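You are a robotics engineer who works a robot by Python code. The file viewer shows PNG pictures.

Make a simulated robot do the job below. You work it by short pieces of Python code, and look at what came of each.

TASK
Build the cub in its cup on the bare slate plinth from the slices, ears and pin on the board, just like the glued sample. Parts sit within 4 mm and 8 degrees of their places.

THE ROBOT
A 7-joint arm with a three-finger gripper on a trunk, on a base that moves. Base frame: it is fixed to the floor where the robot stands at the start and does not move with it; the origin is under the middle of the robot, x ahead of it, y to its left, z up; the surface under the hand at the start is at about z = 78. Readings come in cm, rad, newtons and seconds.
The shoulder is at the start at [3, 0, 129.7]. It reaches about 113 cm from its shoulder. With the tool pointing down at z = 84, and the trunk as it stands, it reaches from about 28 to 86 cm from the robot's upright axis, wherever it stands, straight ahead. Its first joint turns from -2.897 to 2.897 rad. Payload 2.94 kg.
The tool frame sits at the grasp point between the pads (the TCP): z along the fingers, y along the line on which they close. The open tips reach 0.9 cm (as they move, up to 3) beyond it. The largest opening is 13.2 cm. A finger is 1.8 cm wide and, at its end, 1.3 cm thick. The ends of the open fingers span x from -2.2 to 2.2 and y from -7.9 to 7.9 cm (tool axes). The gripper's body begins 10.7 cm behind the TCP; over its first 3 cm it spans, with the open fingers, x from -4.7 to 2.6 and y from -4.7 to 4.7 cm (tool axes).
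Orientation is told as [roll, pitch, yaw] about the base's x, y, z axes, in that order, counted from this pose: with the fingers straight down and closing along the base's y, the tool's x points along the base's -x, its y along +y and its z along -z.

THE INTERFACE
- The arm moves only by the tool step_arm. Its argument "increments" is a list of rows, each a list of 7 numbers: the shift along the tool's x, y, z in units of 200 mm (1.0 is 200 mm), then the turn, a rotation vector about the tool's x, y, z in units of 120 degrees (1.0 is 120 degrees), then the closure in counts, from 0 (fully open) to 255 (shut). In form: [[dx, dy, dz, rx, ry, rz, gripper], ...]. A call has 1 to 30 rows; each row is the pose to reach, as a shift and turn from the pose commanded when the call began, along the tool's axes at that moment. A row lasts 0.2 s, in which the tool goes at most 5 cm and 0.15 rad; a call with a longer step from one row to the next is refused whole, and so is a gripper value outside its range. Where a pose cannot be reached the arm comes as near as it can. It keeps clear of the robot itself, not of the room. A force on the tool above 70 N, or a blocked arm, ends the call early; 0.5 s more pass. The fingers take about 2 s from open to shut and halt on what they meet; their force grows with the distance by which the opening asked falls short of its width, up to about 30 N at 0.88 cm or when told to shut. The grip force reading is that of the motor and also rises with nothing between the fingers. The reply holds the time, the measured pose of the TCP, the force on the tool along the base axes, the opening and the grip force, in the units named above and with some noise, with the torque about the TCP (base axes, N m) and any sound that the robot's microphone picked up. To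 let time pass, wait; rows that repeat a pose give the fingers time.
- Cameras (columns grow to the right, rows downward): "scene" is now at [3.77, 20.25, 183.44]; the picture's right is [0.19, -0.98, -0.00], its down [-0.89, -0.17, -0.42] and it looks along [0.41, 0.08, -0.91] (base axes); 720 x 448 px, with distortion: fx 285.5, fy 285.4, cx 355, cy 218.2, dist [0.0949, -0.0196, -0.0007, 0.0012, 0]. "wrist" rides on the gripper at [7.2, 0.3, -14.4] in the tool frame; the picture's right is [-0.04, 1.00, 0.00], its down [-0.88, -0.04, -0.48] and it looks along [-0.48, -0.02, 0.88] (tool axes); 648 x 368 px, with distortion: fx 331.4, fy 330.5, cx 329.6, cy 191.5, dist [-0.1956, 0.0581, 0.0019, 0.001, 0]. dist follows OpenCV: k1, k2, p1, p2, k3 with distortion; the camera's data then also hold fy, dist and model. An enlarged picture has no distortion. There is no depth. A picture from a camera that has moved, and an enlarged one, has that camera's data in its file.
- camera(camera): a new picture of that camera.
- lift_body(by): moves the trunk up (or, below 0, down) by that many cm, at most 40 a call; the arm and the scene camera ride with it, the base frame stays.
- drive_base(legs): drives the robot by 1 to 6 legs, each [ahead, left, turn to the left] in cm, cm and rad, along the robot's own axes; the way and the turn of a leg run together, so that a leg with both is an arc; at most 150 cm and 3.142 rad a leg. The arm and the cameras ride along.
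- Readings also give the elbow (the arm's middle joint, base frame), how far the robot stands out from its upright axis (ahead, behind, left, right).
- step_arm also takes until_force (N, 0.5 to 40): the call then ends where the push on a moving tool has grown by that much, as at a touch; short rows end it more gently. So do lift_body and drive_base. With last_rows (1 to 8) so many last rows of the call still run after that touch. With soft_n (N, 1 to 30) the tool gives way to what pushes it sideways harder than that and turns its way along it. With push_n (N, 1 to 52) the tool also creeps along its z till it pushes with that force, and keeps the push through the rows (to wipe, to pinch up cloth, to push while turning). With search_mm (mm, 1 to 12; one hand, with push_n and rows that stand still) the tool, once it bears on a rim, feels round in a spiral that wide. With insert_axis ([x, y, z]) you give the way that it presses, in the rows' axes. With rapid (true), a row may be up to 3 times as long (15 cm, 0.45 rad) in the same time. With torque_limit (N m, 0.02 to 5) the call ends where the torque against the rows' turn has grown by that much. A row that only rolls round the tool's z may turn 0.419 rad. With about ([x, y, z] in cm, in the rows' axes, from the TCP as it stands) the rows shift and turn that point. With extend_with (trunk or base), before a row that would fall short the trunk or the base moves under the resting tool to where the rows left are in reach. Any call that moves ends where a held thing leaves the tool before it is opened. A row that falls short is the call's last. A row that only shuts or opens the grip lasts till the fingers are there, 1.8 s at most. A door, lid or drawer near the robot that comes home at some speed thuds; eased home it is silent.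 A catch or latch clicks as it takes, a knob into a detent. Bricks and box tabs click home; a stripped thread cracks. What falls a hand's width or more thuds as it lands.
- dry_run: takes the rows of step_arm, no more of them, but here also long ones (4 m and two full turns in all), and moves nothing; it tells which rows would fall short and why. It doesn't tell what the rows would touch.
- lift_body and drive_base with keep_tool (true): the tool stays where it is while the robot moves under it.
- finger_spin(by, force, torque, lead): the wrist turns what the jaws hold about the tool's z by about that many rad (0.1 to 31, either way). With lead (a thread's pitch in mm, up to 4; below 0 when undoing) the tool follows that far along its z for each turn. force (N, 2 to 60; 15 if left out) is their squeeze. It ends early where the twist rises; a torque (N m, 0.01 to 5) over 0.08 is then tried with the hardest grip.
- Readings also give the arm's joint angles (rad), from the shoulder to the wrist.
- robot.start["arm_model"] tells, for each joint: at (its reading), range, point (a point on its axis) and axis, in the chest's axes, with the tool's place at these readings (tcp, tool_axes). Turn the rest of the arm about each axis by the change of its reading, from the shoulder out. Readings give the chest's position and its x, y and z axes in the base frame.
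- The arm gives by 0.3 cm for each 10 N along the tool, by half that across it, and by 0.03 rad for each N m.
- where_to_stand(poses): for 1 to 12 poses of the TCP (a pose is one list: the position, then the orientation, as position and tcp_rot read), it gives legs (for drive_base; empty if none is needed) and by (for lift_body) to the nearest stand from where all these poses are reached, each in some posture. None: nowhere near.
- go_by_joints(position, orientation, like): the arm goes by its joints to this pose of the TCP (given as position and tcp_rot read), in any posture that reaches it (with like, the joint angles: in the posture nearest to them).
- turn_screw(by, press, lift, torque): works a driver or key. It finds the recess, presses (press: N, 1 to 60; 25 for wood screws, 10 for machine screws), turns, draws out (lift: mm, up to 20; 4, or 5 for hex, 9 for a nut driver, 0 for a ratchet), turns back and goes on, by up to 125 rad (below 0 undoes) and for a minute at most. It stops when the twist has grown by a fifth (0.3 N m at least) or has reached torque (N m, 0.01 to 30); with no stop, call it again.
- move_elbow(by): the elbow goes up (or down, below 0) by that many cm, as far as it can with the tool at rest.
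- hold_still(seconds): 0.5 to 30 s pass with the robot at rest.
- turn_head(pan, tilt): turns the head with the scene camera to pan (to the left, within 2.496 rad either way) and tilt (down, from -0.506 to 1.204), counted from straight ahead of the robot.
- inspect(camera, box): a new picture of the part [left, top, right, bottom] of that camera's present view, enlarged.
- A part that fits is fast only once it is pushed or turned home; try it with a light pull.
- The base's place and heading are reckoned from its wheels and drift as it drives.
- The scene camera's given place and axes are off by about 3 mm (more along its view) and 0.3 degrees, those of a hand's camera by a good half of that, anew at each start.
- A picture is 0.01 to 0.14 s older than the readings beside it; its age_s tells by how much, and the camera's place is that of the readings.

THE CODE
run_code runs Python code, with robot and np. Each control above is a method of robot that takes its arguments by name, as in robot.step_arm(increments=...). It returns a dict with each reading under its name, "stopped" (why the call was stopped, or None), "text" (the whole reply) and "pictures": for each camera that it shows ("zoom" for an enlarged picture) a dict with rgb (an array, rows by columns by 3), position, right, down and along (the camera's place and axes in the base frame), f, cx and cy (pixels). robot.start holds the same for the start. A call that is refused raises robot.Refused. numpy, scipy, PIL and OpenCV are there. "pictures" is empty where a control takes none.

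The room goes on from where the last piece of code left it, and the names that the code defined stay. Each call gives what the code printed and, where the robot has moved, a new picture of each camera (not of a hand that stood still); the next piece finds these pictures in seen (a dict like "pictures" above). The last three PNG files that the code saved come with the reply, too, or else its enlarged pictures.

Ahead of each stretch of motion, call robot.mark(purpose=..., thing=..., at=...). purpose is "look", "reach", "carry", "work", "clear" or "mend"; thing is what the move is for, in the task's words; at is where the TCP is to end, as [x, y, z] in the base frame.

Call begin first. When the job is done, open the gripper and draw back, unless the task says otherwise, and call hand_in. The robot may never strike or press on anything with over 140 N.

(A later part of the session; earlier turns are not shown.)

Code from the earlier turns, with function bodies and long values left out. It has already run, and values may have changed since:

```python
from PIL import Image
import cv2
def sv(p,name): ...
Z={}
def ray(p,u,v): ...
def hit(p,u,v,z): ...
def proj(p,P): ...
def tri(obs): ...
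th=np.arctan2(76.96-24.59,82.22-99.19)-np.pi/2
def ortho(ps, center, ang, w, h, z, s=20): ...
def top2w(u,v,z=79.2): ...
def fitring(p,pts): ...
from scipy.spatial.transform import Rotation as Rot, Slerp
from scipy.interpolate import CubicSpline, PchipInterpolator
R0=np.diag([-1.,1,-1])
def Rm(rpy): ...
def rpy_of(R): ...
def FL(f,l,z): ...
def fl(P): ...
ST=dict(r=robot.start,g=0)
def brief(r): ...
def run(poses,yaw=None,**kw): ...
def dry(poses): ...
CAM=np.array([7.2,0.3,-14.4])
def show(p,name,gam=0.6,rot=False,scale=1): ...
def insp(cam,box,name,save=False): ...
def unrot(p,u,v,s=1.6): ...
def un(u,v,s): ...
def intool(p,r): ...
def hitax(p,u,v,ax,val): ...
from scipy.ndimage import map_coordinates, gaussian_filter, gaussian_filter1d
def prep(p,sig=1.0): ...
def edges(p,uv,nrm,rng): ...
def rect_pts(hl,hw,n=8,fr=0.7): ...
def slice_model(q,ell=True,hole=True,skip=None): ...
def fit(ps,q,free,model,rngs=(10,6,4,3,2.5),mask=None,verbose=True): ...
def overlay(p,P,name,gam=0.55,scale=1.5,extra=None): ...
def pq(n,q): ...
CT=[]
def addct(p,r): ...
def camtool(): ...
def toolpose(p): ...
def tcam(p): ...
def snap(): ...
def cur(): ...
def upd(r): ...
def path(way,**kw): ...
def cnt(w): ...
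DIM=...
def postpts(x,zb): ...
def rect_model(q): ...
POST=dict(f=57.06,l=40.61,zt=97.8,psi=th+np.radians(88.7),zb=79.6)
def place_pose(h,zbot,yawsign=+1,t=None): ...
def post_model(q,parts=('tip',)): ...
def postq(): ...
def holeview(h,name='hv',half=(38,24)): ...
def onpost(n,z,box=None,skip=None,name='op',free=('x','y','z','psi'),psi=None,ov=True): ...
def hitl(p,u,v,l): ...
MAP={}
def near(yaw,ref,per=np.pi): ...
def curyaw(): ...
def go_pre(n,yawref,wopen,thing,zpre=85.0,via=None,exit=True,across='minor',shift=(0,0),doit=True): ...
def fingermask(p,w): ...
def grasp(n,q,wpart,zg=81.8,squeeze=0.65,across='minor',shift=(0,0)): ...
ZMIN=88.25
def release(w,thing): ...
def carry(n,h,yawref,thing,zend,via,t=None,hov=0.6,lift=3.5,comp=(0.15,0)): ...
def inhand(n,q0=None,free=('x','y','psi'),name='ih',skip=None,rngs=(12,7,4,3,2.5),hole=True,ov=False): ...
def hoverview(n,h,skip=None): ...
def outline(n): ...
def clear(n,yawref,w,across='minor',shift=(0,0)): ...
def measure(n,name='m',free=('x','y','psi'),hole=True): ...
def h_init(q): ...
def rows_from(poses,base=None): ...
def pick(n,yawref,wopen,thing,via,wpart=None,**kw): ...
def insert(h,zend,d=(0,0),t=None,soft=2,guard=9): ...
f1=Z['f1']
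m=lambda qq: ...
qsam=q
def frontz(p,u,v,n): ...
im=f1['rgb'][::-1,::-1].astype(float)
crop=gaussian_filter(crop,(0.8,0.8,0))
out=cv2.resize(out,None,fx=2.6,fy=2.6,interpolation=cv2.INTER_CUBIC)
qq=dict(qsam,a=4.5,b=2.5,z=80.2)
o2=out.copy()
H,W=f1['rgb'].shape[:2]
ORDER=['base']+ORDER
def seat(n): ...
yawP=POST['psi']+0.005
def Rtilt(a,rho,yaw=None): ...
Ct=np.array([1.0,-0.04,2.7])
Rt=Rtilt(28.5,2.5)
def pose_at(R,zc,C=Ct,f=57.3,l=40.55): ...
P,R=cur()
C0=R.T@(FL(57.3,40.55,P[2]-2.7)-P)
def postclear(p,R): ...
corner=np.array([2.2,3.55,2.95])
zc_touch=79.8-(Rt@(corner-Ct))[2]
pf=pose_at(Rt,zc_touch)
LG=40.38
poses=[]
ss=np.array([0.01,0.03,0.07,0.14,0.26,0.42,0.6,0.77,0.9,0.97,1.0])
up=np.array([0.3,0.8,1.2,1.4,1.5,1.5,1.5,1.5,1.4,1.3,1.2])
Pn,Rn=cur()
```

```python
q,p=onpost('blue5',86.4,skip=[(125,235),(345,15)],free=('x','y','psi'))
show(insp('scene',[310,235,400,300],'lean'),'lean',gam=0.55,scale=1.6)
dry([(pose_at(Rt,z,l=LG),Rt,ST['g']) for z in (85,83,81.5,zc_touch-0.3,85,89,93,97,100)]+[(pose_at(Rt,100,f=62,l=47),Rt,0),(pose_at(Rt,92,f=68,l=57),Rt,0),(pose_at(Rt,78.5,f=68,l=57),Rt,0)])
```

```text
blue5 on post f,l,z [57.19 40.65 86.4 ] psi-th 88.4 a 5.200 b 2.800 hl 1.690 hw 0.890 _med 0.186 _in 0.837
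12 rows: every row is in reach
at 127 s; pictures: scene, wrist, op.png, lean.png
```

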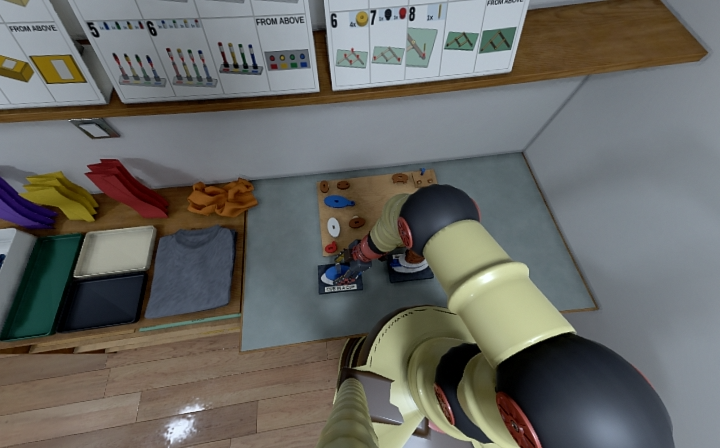

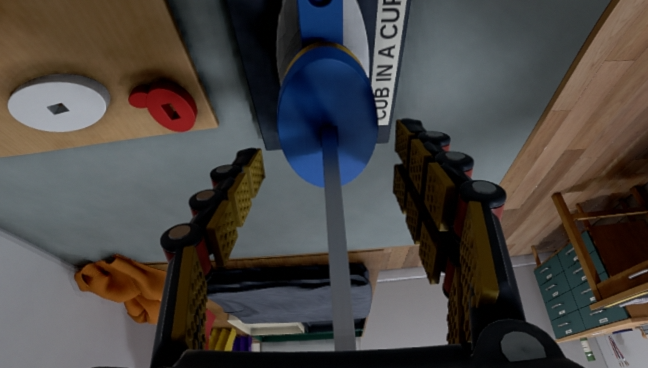

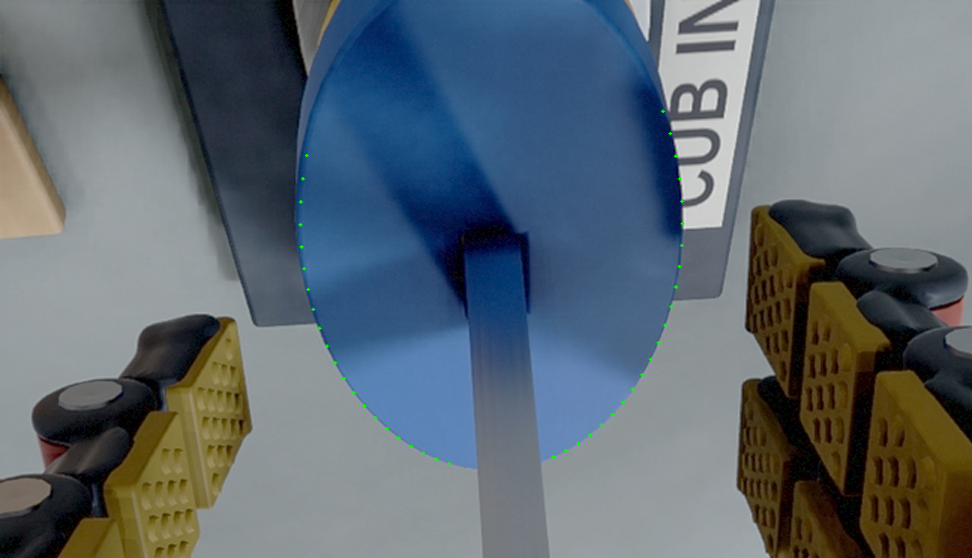

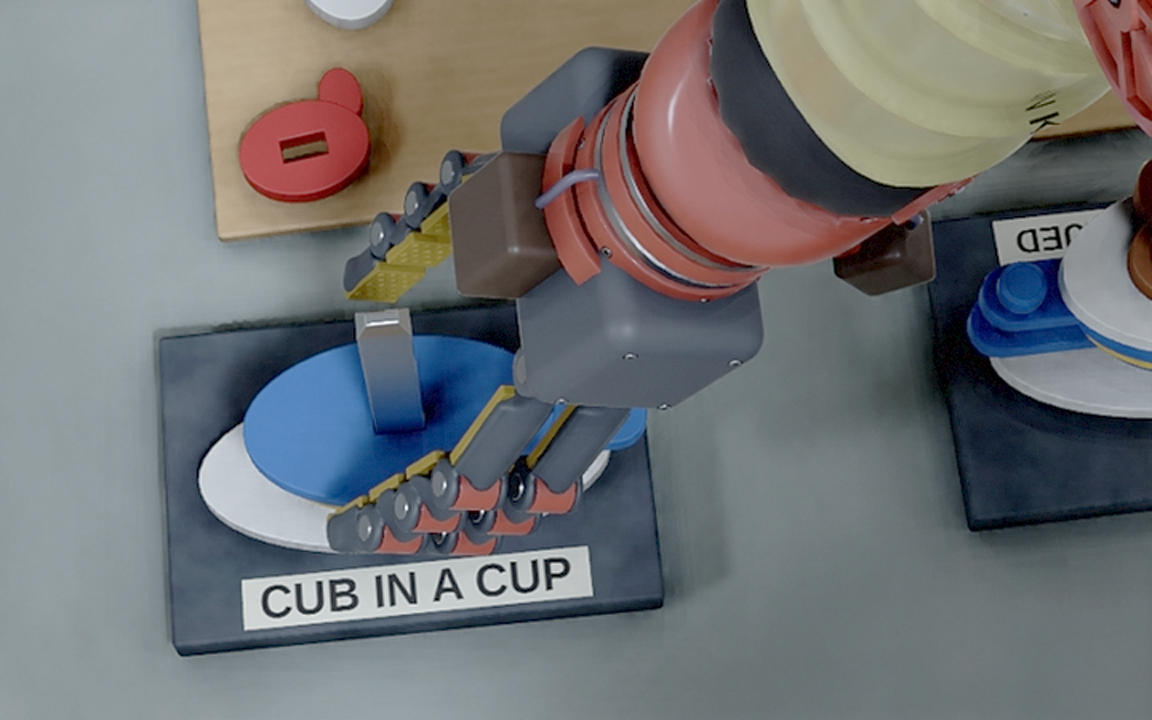

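```python
Pn,Rn=cur(); Rt2=Slerp([0,1],Rot.from_matrix([Rn,Rt]))(0.5).as_matrix()
zs=[86.9,86.3,85.7,85.1,84.5,83.9,83.3,82.7,82.1,81.6,81.2,80.95]+list(np.arange(80.8,80.0,-0.08))
r=run([(pose_at(Rt2,z,f=57.23,l=40.38),Rt2,ST['g']) for z in zs],until_force=2.5)
Pn,Rn=cur(); print('C',fl(Pn+Rn@Ct),'corner',fl(Pn+Rn@corner),'rot err',Rot.from_matrix(Rn@Rt.T).as_rotvec().round(4).tolist(),postclear(Pn,Rn))
show(insp('wrist',[225,90,445,215],'tg'),'tg',gam=0.5,scale=1.7)
show(insp('scene',[310,235,400,300],'lean'),'lean',gam=0.55,scale=1.6)
```

```text
t 131.5 pos [42.15 55.68 83.27] fl [57.26 39.98 83.27] rot [0.057, -0.497, 1.844] F [0.3, 0.0, -0.2] w 7.28 gf 0.1 stop stopped in row 19: the force on the tool changed by as much as was asked; the commanded pose now lies on the row's line, as far along as the tool got
  j [-0.52, 0.304, 1.627, 1.075, 1.456, 0.501, -2.763] elbow [ 48.29  25.02 147.58] trunk [-44.2, 9.8] ["joints allow a turn about the tool's z of: [6.283, -0.175]", "stopped in row 19: the force on the tool changed by as much as was asked; the commanded pose now lies on the row's line, as far along as the tool got"]
C [57.23 40.26 80.5 ] corner [53.6  39.37 79.88] rot err [-0.0017, 0.0052, 0.0035] (np.float64(0.87), np.float64(-13.0))
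at 132 s; pictures: scene, wrist, tg.png, lean.png
```

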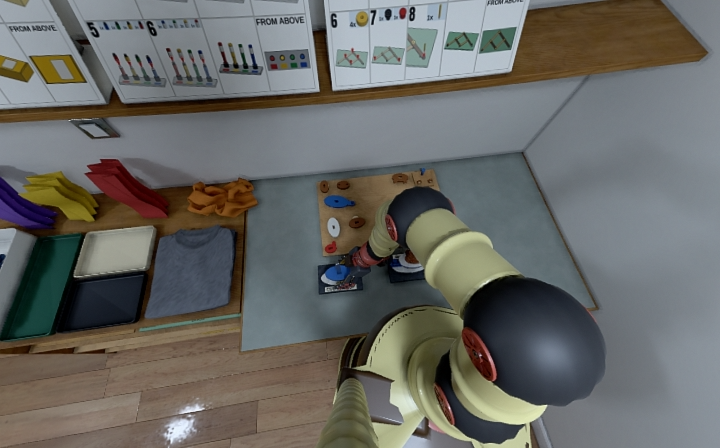

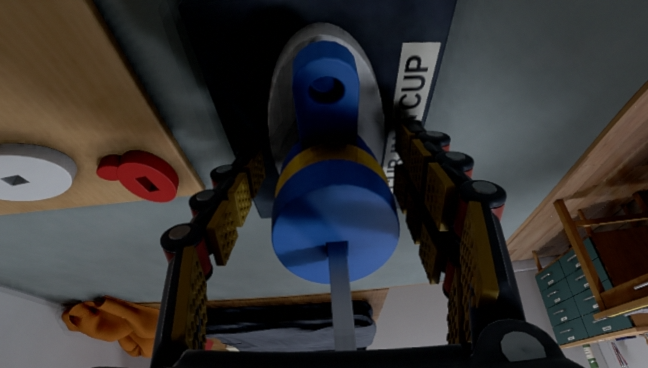

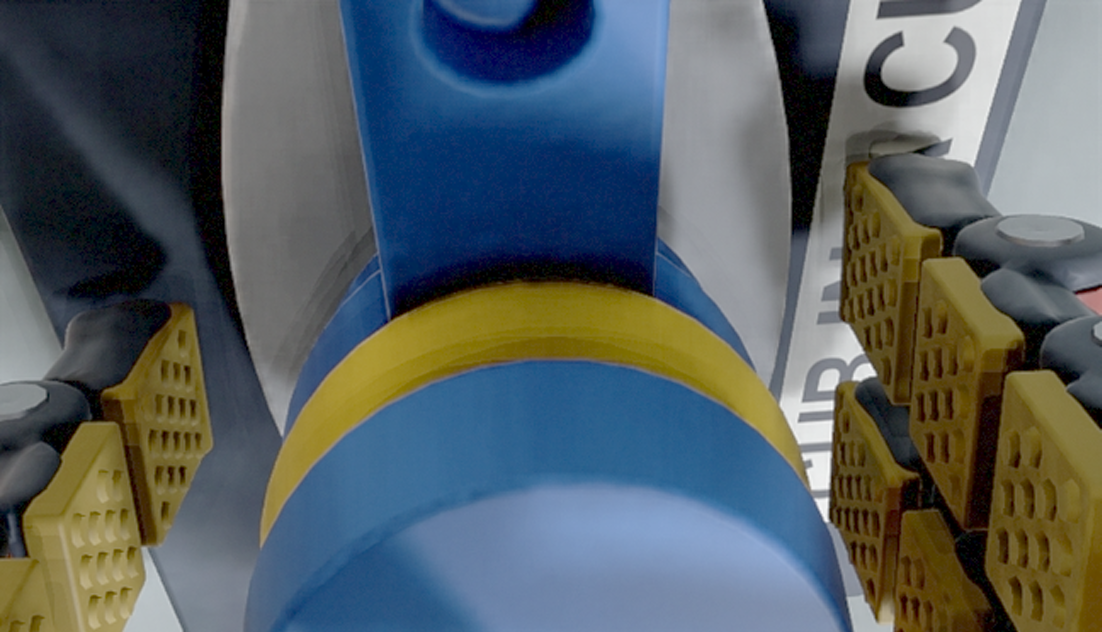

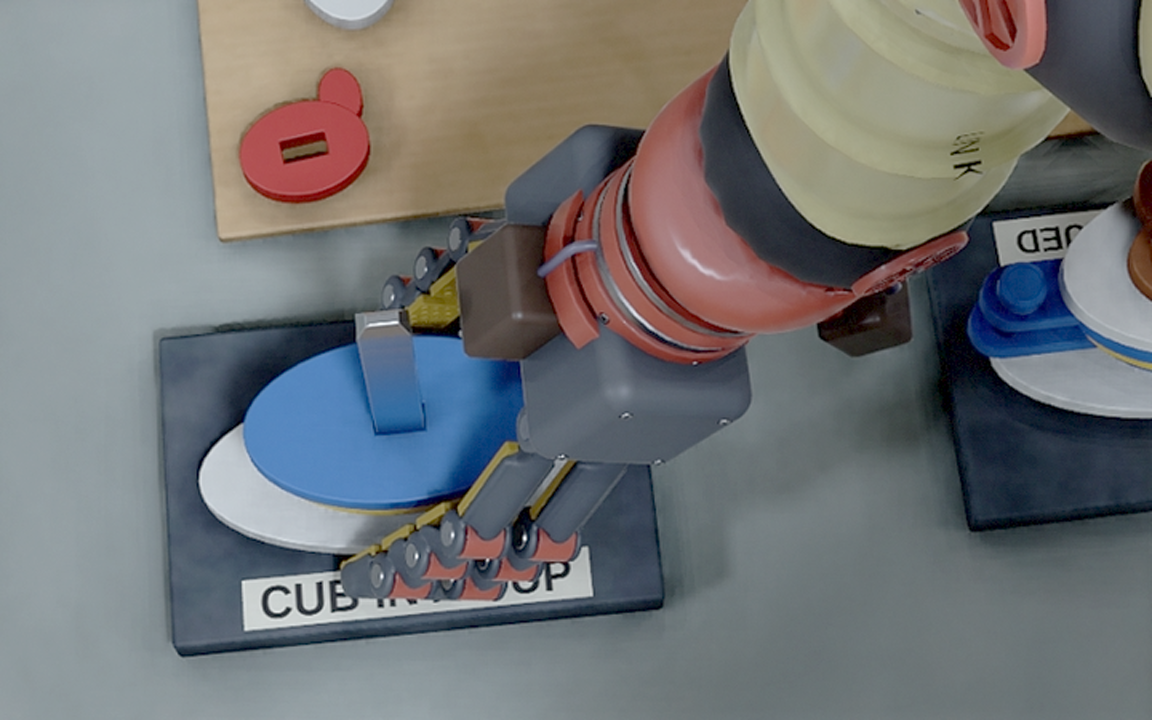

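```python
Pn,Rn=cur(); T=Pn+FL(0,0.22,0.07)
r=run([(Pn+[0,0,0.1],Rn,ST['g']),(T,Rn,ST['g']),(T,Rn,cnt(5.1))])
Pn,Rn=cur(); print('C',fl(Pn+Rn@Ct),'corner',fl(Pn+Rn@corner),r['wrist_torque'])
show(insp('wrist',[225,90,445,215],'tg'),'tg',gam=0.5,scale=1.7)
show(insp('scene',[315,255,375,300],'lean'),'lean',gam=0.55,scale=1.6)
Wg0=ST['w']
```

```text
t 133.2 pos [42.17 55.87 83.48] fl [57.34 40.15 83.48] rot [0.05, -0.493, 1.845] F [3.0, -1.7, 3.9] w 5.98 gf 24.4 stop None
  j [-0.529, 0.293, 1.634, 1.077, 1.463, 0.494, -2.761] elbow [ 47.96  25.1  147.36] trunk [-44.2, 9.8] ["joints allow a turn about the tool's z of: [6.283, -0.175]"]
C [57.2  40.38 80.67] corner [53.56 39.49 80.05] [-0.09, 0.11, 0.0]
at 133 s; pictures: scene, wrist, tg.png, lean.png
```

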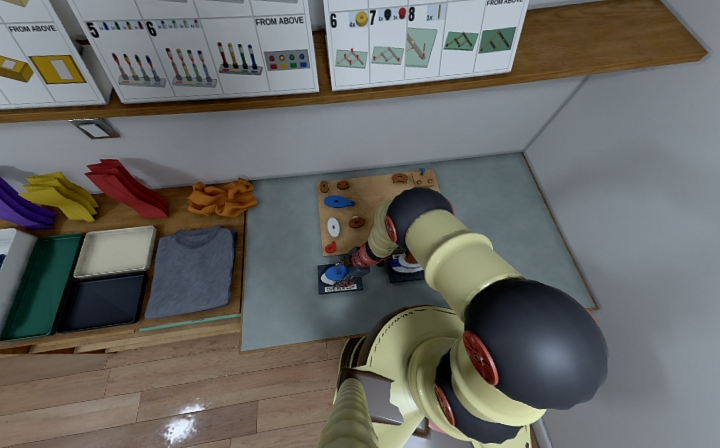

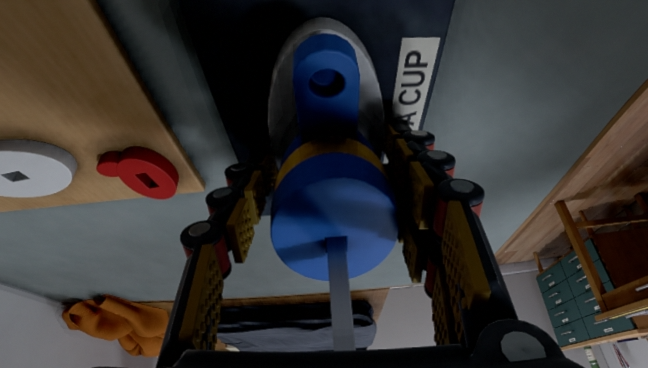

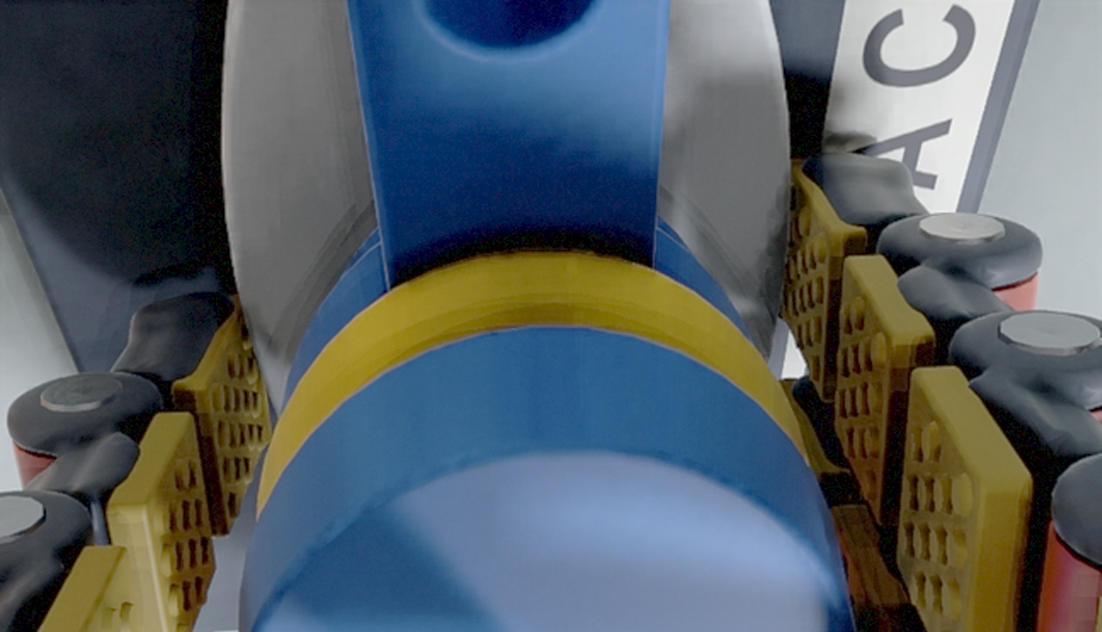

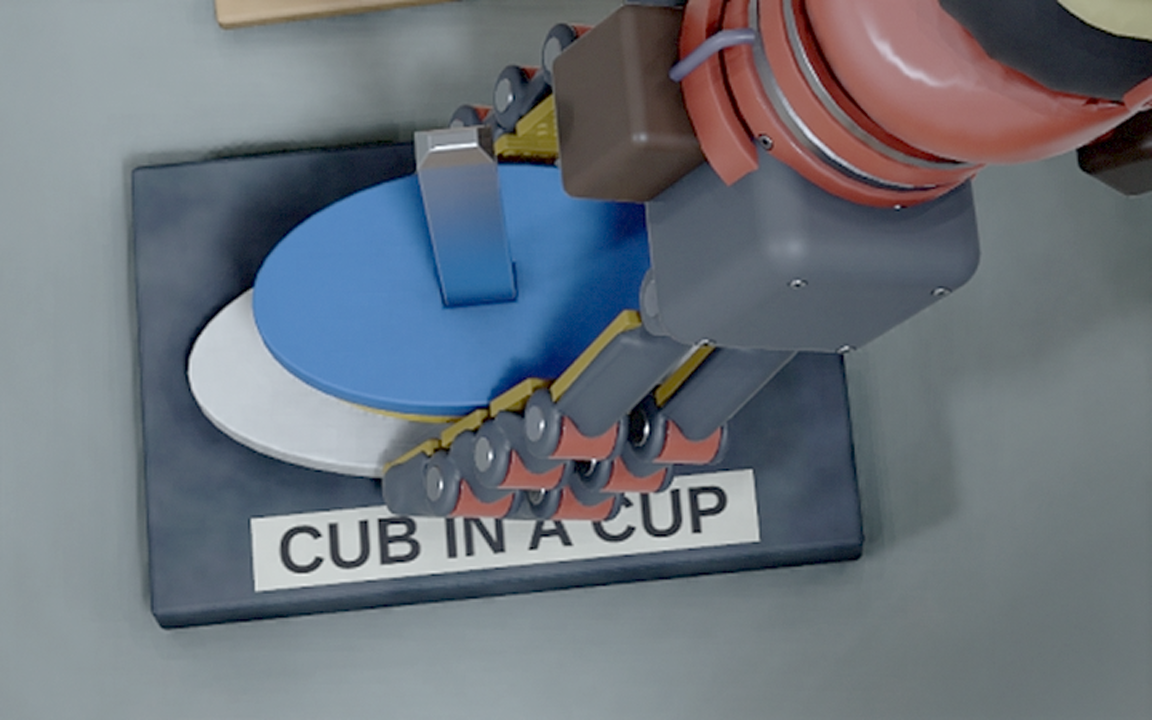

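```python
Pn,Rn=cur(); d=FL(0.03,-0.03,0)
r=run([(Pn+d+[0,0,dz],Rn,ST['g']) for dz in (0.1,0.3,0.6,1.0,1.5,2.0,2.5,2.85,3.0)],until_force=12,soft_n=2)
Pn,Rn=cur(); print('C',fl(Pn+Rn@Ct),'rot err',Rot.from_matrix(Rn@Rt.T).as_rotvec().round(4).tolist(),r['wrist_torque'])
def cmp(a,b_,name='cmp',box=(230,0,430,300),s=2.6):
    A=[(255*(x['rgb'][box[1]:box[3],box[0]:box[2]]/255.)**0.5).astype(np.uint8) for x in (a,b_)]
    Image.fromarray(cv2.resize(np.hstack(A),None,fx=s,fy=s,interpolation=cv2.INTER_CUBIC)).save(name+'.png')
cmp(Wg0,ST['w'])
```

```text
t 135.5 pos [42.12 55.86 86.28] fl [57.29 40.16 86.28] rot [0.059, -0.506, 1.838] F [-0.6, 0.5, -1.5] w 5.98 gf 23.8 stop None
  j [-0.518, 0.213, 1.609, 1.162, 1.421, 0.511, -2.723] elbow [ 47.54  24.91 150.11] trunk [-44.2, 9.8] ["joints allow a turn about the tool's z of: [6.283, -0.349]"]
C [57.33 40.45 83.48] rot err [0.0074, 0.0112, 0.0034] [0.0, -0.03, 0.0]
at 136 s; pictures: scene, wrist, cmp.png
```

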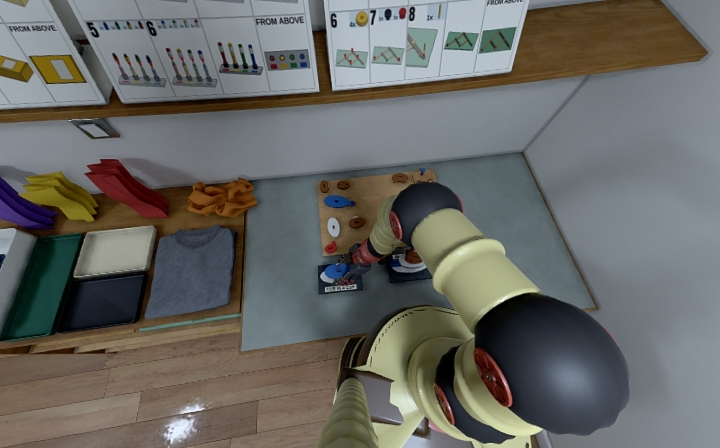

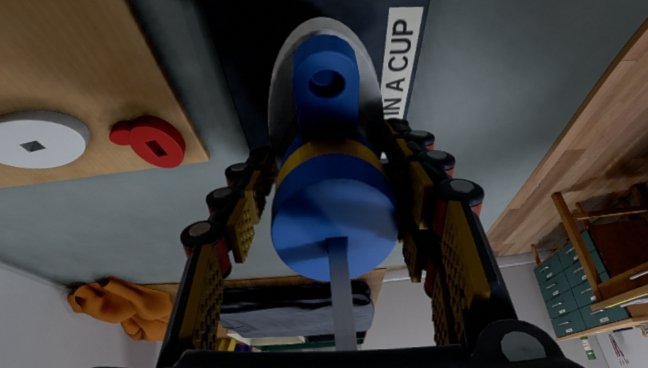

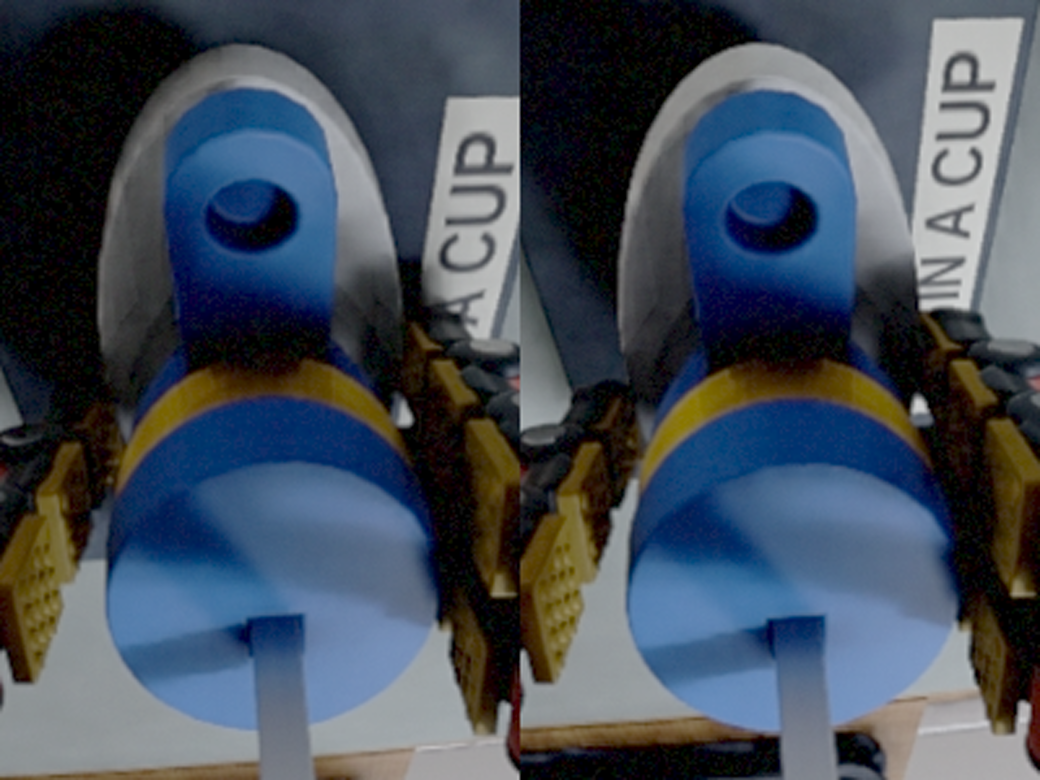

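```python
Pn,Rn=cur(); Rg0=toolpose(Wg0)[1]; Rk=Slerp([0,1],Rot.from_matrix([Rn,Rg0]))(0.5).as_matrix(); C=Pn+Rn@Ct
D=99.9-C[2]; dzs=[0.15,0.45]+list(np.linspace(0.95,D-0.45,24))+[D-0.15,D]
r=run([(C+[0,0,dz]-Rk@Ct,Rk,ST['g']) for dz in dzs],until_force=8,soft_n=1.5)
Pn,Rn=cur(); print('C',fl(Pn+Rn@Ct),'rot err',Rot.from_matrix(Rn@Rg0.T).as_rotvec().round(4).tolist(),r['wrist_torque'])
cmp(Wg0,ST['w'])
show(insp('scene',[305,240,385,300],'lean'),'lean',gam=0.55,scale=1.6)
```

```text
t 143.1 pos [ 42.11  55.71 102.72] fl [ 57.23  40.02 102.72] rot [0.052, -0.506, 1.844] F [-0.3, -0.2, -1.0] w 5.98 gf 24.4 stop None
  j [-0.52, -0.152, 1.344, 1.634, 1.166, 0.552, -2.429] elbow [ 41.23  23.52 164.35] trunk [-44.2, 9.8] ["joints allow a turn about the tool's z of: [6.109, -0.698]"]
C [57.11 40.46 99.9 ] rot err [0.01, 0.0026, -0.0026] [-0.02, 0.03, 0.04]
at 143 s; pictures: scene, wrist, cmp.png, lean.png
```

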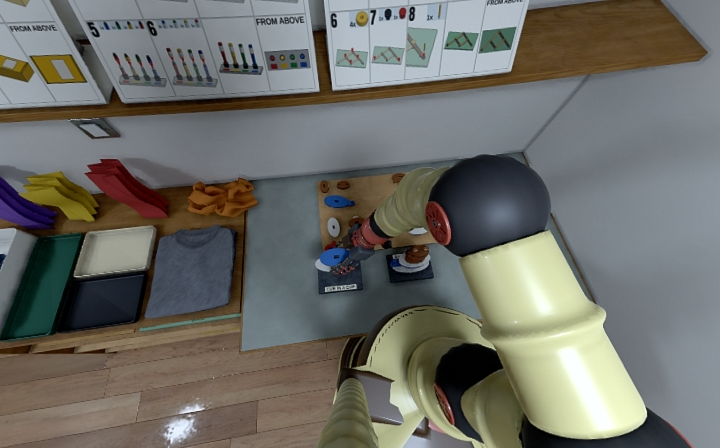

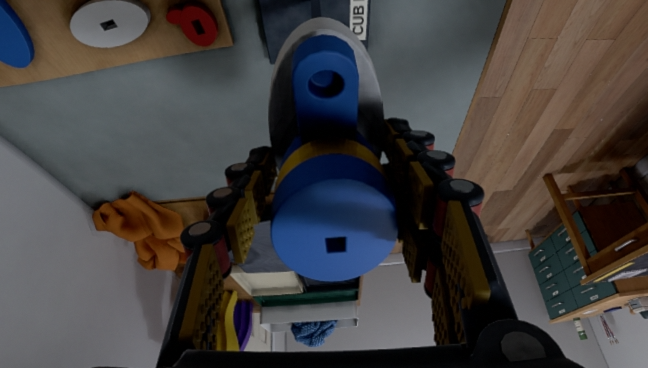

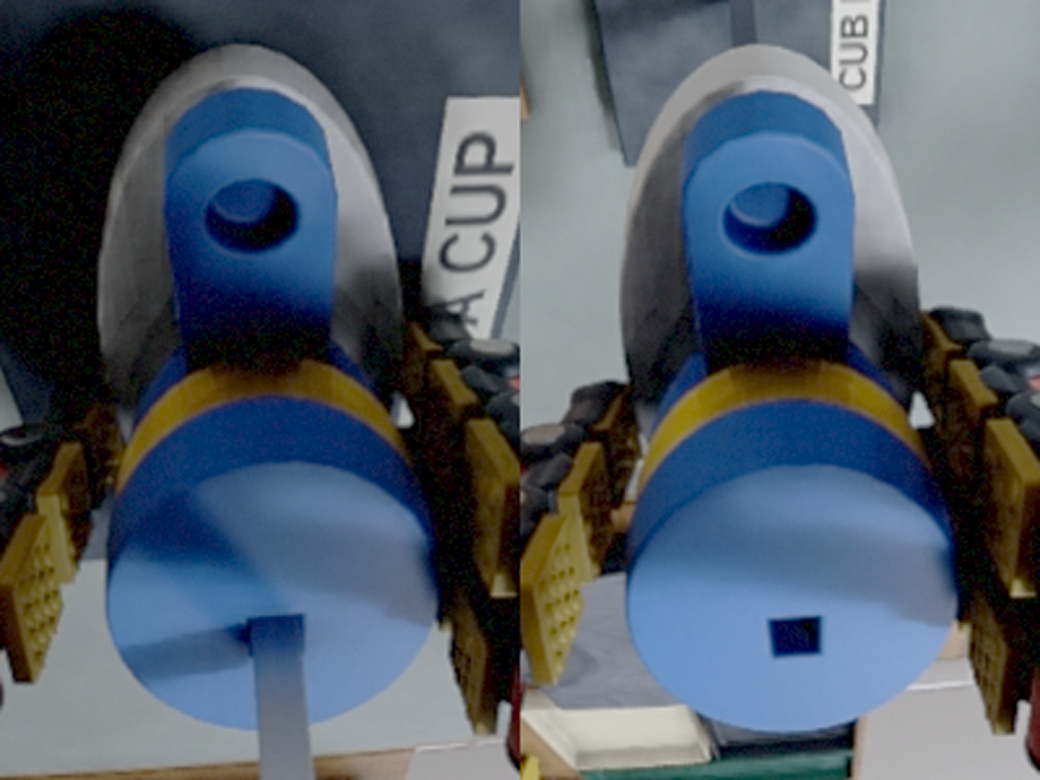

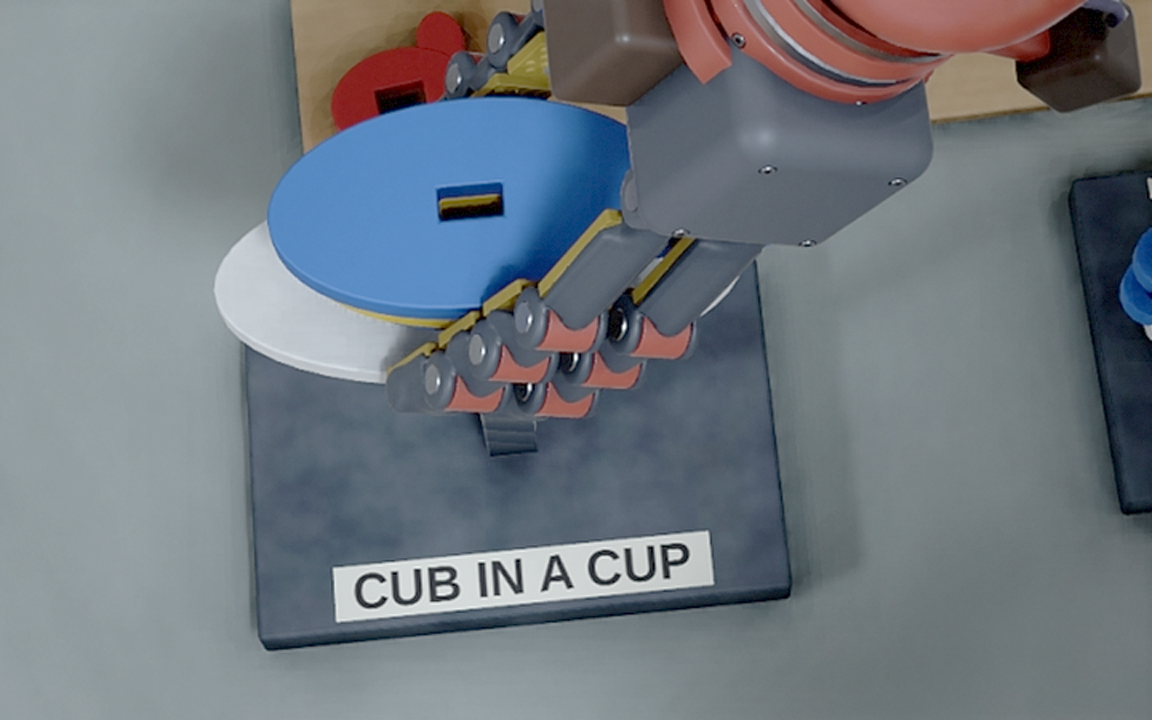

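```python
Pn,Rn=cur(); C=Pn+Rn@Ct
def smooth(way,n):
    Q=np.array(way); t=np.r_[0,np.cumsum(np.linalg.norm(np.diff(Q,axis=0),axis=1))]; sp=PchipInterpolator(t,Q)
    s=np.linspace(0,t[-1],500); c=np.r_[0,np.cumsum(np.linalg.norm(np.diff(sp(s),axis=0),axis=1))]
    u=np.linspace(0,1,n+1)[1:]; u=0.5-0.5*np.cos(np.pi*u)
    return sp(np.interp(u*c[-1],c,s))
Cs=smooth([C,FL(62,45,100.4),FL(67,52.5,98),FL(68.3,57,88),FL(68.3,57.3,80.2)],28)
sl=Slerp([0,1],Rot.from_matrix([Rn,Rg0]))
poses=[]
for i,c in enumerate(Cs):
    Rk=sl(min(1,(i+1)/10)*0.8).as_matrix(); poses.append((c-Rk@Ct,Rk,ST['g']))
dry(poses)
robot.mark(purpose='mend',thing='stack of slices, parked on the table',at=[float(x) for x in FL(68.3,57.3,78.8)-Rg0@Ct])
r=run(poses)
Pn,Rn=cur(); C=Pn+Rn@Ct; print('C',fl(C),'rot err',Rot.from_matrix(Rn@Rg0.T).as_rotvec().round(4).tolist())
cmp(Wg0,ST['w'])
```

```text
28 rows: every row is in reach
t 149.0 pos [47.56 75.29 83.1 ] fl [68.45 56.96 83.1 ] rot [0.055, -0.494, 1.846] F [-0.3, 0.1, -2.8] w 5.98 gf 23.4 stop None
  j [-0.798, 0.668, 1.241, 0.874, 1.286, 0.473, -2.269] elbow [ 52.52  35.37 144.42] trunk [-44.2, 9.8] ["joints allow a turn about the tool's z of: [5.76, -1.047]"]
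C [68.34 57.08 80.34] rot err [-0.0014, 0.0023, -0.0017]
at 149 s; pictures: scene, wrist, cmp.png
```

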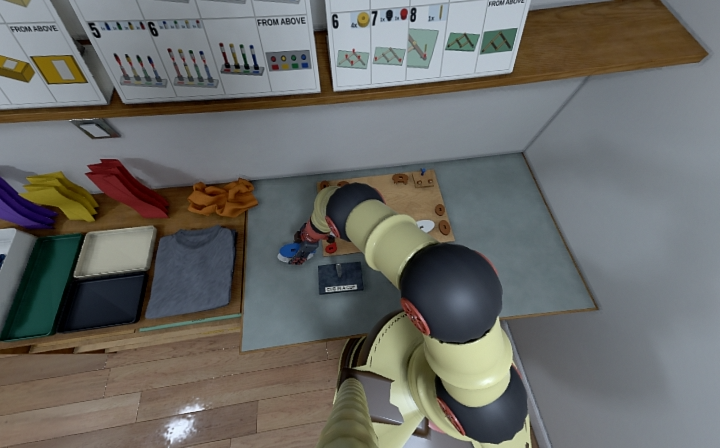

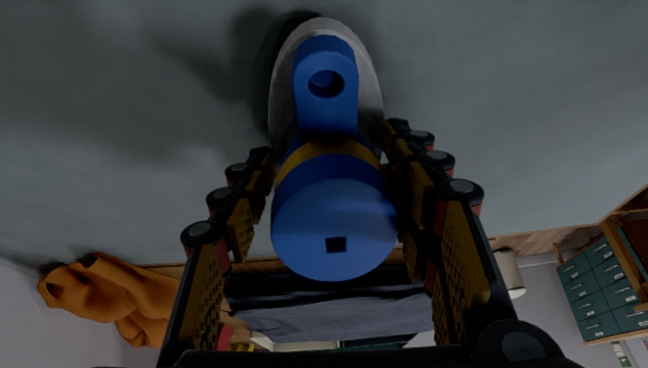

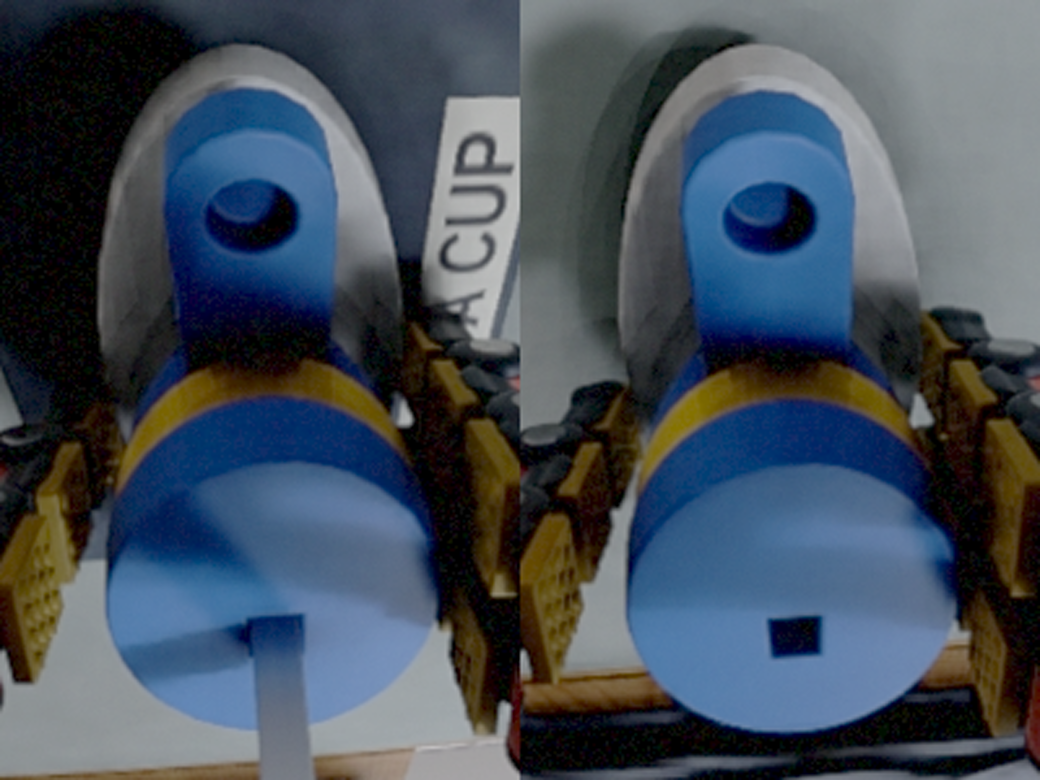

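```python
Pn,Rn=cur(); C=Pn+Rn@Ct
zs=[80.1,79.8,79.5,79.3]+list(np.arange(79.15,78.2,-0.08))
r=run([(np.r_[C[:2],z]-Rn@Ct,Rn,ST['g']) for z in zs],until_force=2.5)
Pn,Rn=cur(); C=Pn+Rn@Ct; print('C',fl(C)); ZTAB=C[2]-0.82; print('table',ZTAB)
if r['stopped']:
    r=upd(robot.step_arm(increments=[[0,0,0,0,0,0,int(cnt(7.6))]])); ST['g']=int(cnt(7.6)); brief(r)
cmp(Wg0,ST['w'])
```

```text
t 152.0 pos [47.67 75.21 81.49] fl [68.53 56.85 81.49] rot [0.055, -0.494, 1.846] F [-0.9, -0.2, -0.5] w 5.98 gf 24.2 stop stopped in row 12: the force on the tool changed by as much as was asked; the commanded pose now lies on the row's line, as far along as the tool got
  j [-0.798, 0.716, 1.237, 0.833, 1.293, 0.473, -2.276] elbow [ 52.59  35.25 142.66] trunk [-44.4, 9.6] ["joints allow a turn about the tool's z of: [5.76, -1.047]", "stopped in row 12: the force on the tool changed by as much as was asked; the commanded pose now lies on the row's line, as far along as the tool got"]
C [68.38 57.43 78.76]
table 77.93834615363872
t 153.0 pos [47.7  75.24 81.47] fl [68.57 56.87 81.47] rot [0.057, -0.493, 1.844] F [-0.4, 0.5, 0.1] w 7.53 gf 0.2 stop None
  j [-0.799, 0.716, 1.237, 0.834, 1.292, 0.473, -2.276] elbow [ 52.88  35.18 142.76] trunk [-44.4, 9.6] ['mean force: [0.02, 0.19, 0.06]', "joints allow a turn about the tool's z of: [5.76, -1.047]"]
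at 153 s; pictures: scene, wrist, cmp.png
```

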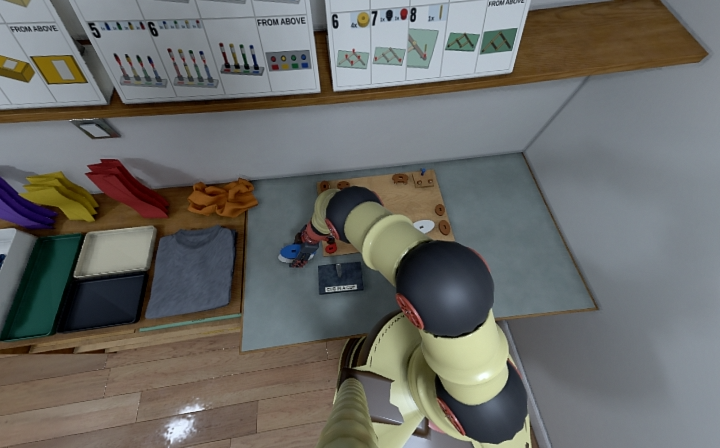

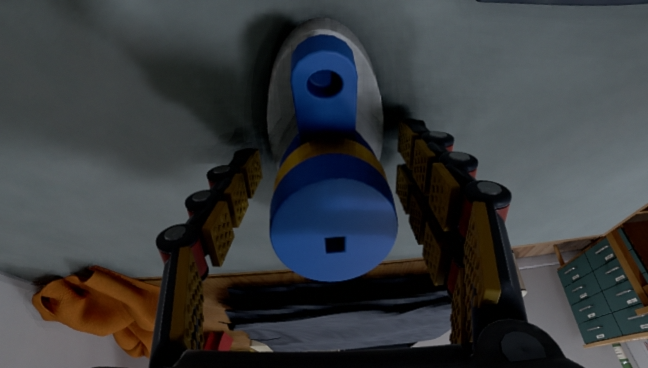

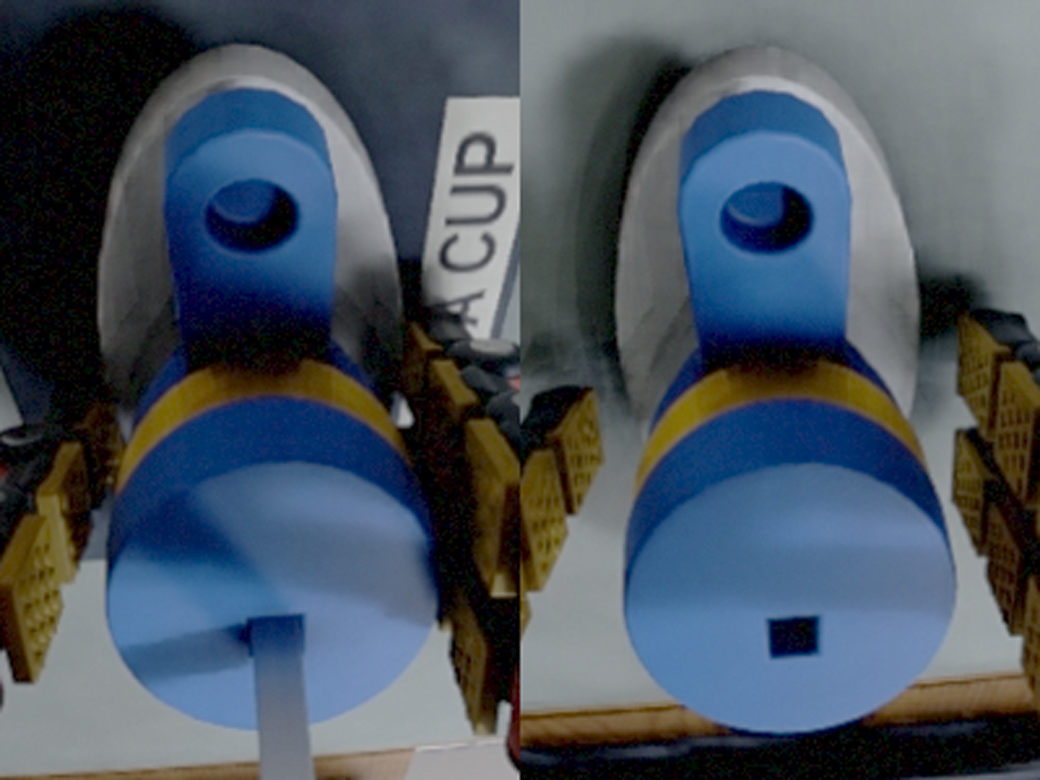

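```python
print('camera-in-tool scatter',np.std([c[0] for c in CT],0),len(CT),camtool()[0])
def fused(w):
    Pc,Rc=toolpose(w); Pr=np.array(ST['r']['position'],float); Rr=Rm(ST['r']['tcp_rot'])
    return 0.6*Pr+0.4*Pc,Slerp([0,1],Rot.from_matrix([Rr,Rc]))(0.5).as_matrix()
def setpose(p):
    P,R=ST['pose']; c,M=camtool(); A=R@M; p=dict(p); p.update(position=P+R@c,right=A[:,0],down=A[:,1],along=A[:,2]); return p
def snap():
    w=robot.camera(camera='wrist')['pictures']['wrist']; addct(w,ST['r']); ST['pose']=fused(w); ST['w']=setpose(w); return w
def insp(cam,box,name,save=False):
    p=robot.inspect(camera=cam,box=[int(round(x)) for x in box])['pictures']['zoom']
    if cam=='wrist': p=setpose(p)
    Z[name]=p; return p
snap()
P,R=cur(); e=rpy_of(R); STACK=fl(P+R@Ct)+[0,0.2,0]; print('stack at',STACK)
q=MAP['base']; yaw=near(q['psi'],th); G=np.array([q['x'],q['y'],85.0]); g=ST['g']; ST['yaw']=e[2]
way=[(P+FL(0,-1.0,4),e,g),(P+FL(0.2,-2.6,8.2),e*[0.8,0.8,1],g),(FL(73.5,47,90),[0.01,-0.12,e[2]+0.55*(yaw-e[2])],cnt(6.5)),(G,[0,0,yaw],cnt(6.5))]
poses,yw=path(way); dry(poses)
robot.mark(purpose='reach',thing='small white bottom slice',at=[float(G[0]),float(G[1]),81.8])
r=run(poses,yw); ST['gy']=yaw; print('err',fl(cur()[0]-G))
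qm=measure('base')
```

```text
camera-in-tool scatter [0.13 0.11 0.08] 44 [  7.36   0.31 -14.38]
stack at [68.41 57.53 78.67]
16 rows: every row is in reach
t 156.7 pos [62.15 63.56 84.93] fl [78.72 41.31 84.93] rot [-0.002, 0.0, 0.41] F [0.2, 0.6, 0.3] w 6.61 gf 0.0 stop None
  j [-0.682, 1.124, 0.145, 1.562, 0.003, 0.302, 0.267] elbow [ 62.76  34.81 150.29] trunk [-44.4, 9.6] ["joints allow a turn about the tool's z of: [2.618, -3.316]"]
err [ 0.02  0.04 -0.12]
base f,l,z [78.55 41.15 79.82] psi-th 5.5 a 4.500 b 2.500 hl 1.690 hw 0.890 hx 0.000 hy 0.000 _med 0.116 _in 1.000
  moved from map [-0.19 -0.04  0.  ] 0.2
at 157 s; pictures: scene, wrist, m.png
```

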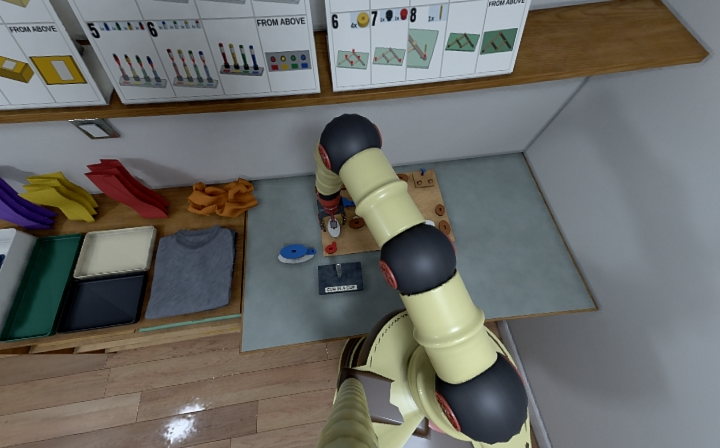

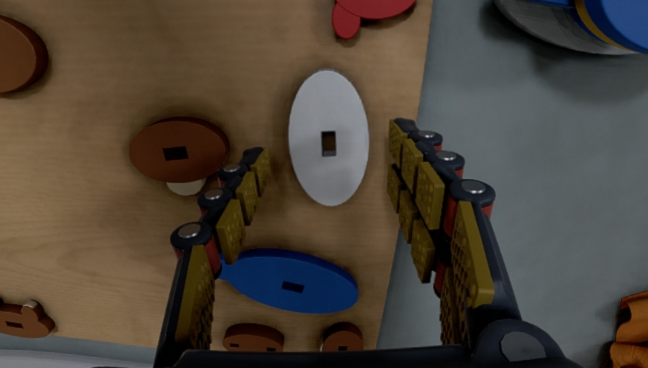

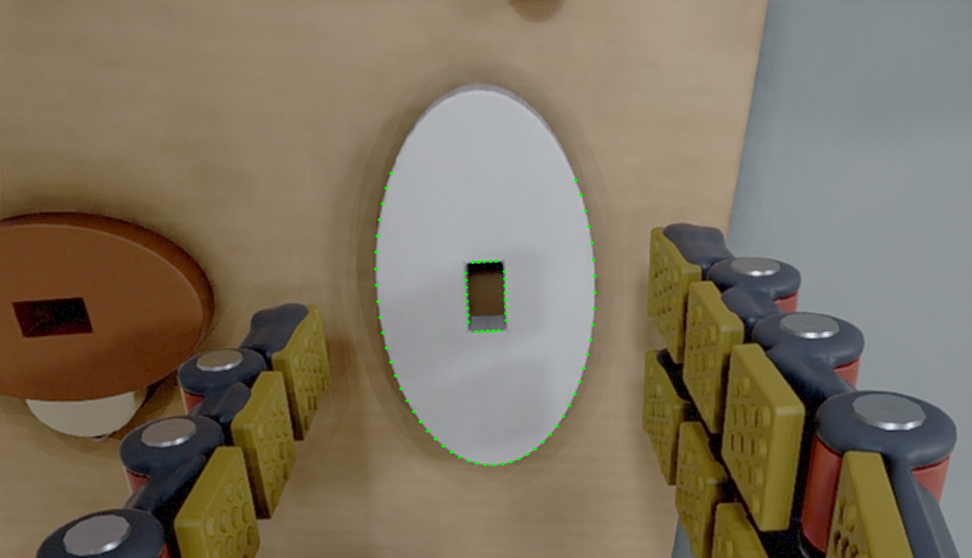

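```python
if grasp('base',qm,5.0):
    h,p=inhand('base',q0=h_init(qm))
    r=carry('base',h,90,'small white bottom slice',ZMIN,via=[(FL(73,41,94),0.45)],comp=(0.08,0))
    if r:
        h=hoverview('base',h)
        pb=insp('wrist',[255,0,395,130],'plb'); show(pb,'plb',gam=0.5,scale=1.5)
```

```text
t 159.6 pos [61.98 63.29 81.83] fl [78.47 41.1  81.83] rot [0.001, -0.001, 0.411] F [0.3, 0.3, 0.6] w 4.96 gf 17.3 stop None
  j [-0.682, 1.18, 0.157, 1.52, 0.002, 0.278, 0.267] elbow [ 63.23  35.32 147.58] trunk [-44.4, 9.6] ["joints allow a turn about the tool's z of: [2.618, -3.316]"]
err [-0.06 -0.11 -0.  ]
in hand base x -0.065 y -0.065 z 1.980 _med 0.302 _in 0.933 psi 0.01
t 163.1 pos [ 41.77  56.4  101.77] fl [ 57.12  40.78 101.77] rot [0.0, -0.002, 1.856] F [-0.3, 0.5, 0.2] w 4.96 gf 17.4 stop None
  j [-0.866, 0.52, 0.314, 2.185, 0.009, 0.119, -1.002] elbow [ 48.61  35.91 169.48] trunk [-44.4, 9.6] ["joints allow a turn about the tool's z of: [4.014, -2.094]"]
err [-0.04  0.23  0.06] [0.0006, -0.0014, -0.0068]
in hand base x -0.061 y -0.057 z 1.980 _med 0.496 _in 0.789 psi 0.16
at 163 s; pictures: scene, wrist, ih.png, hv.png, plb.png
```

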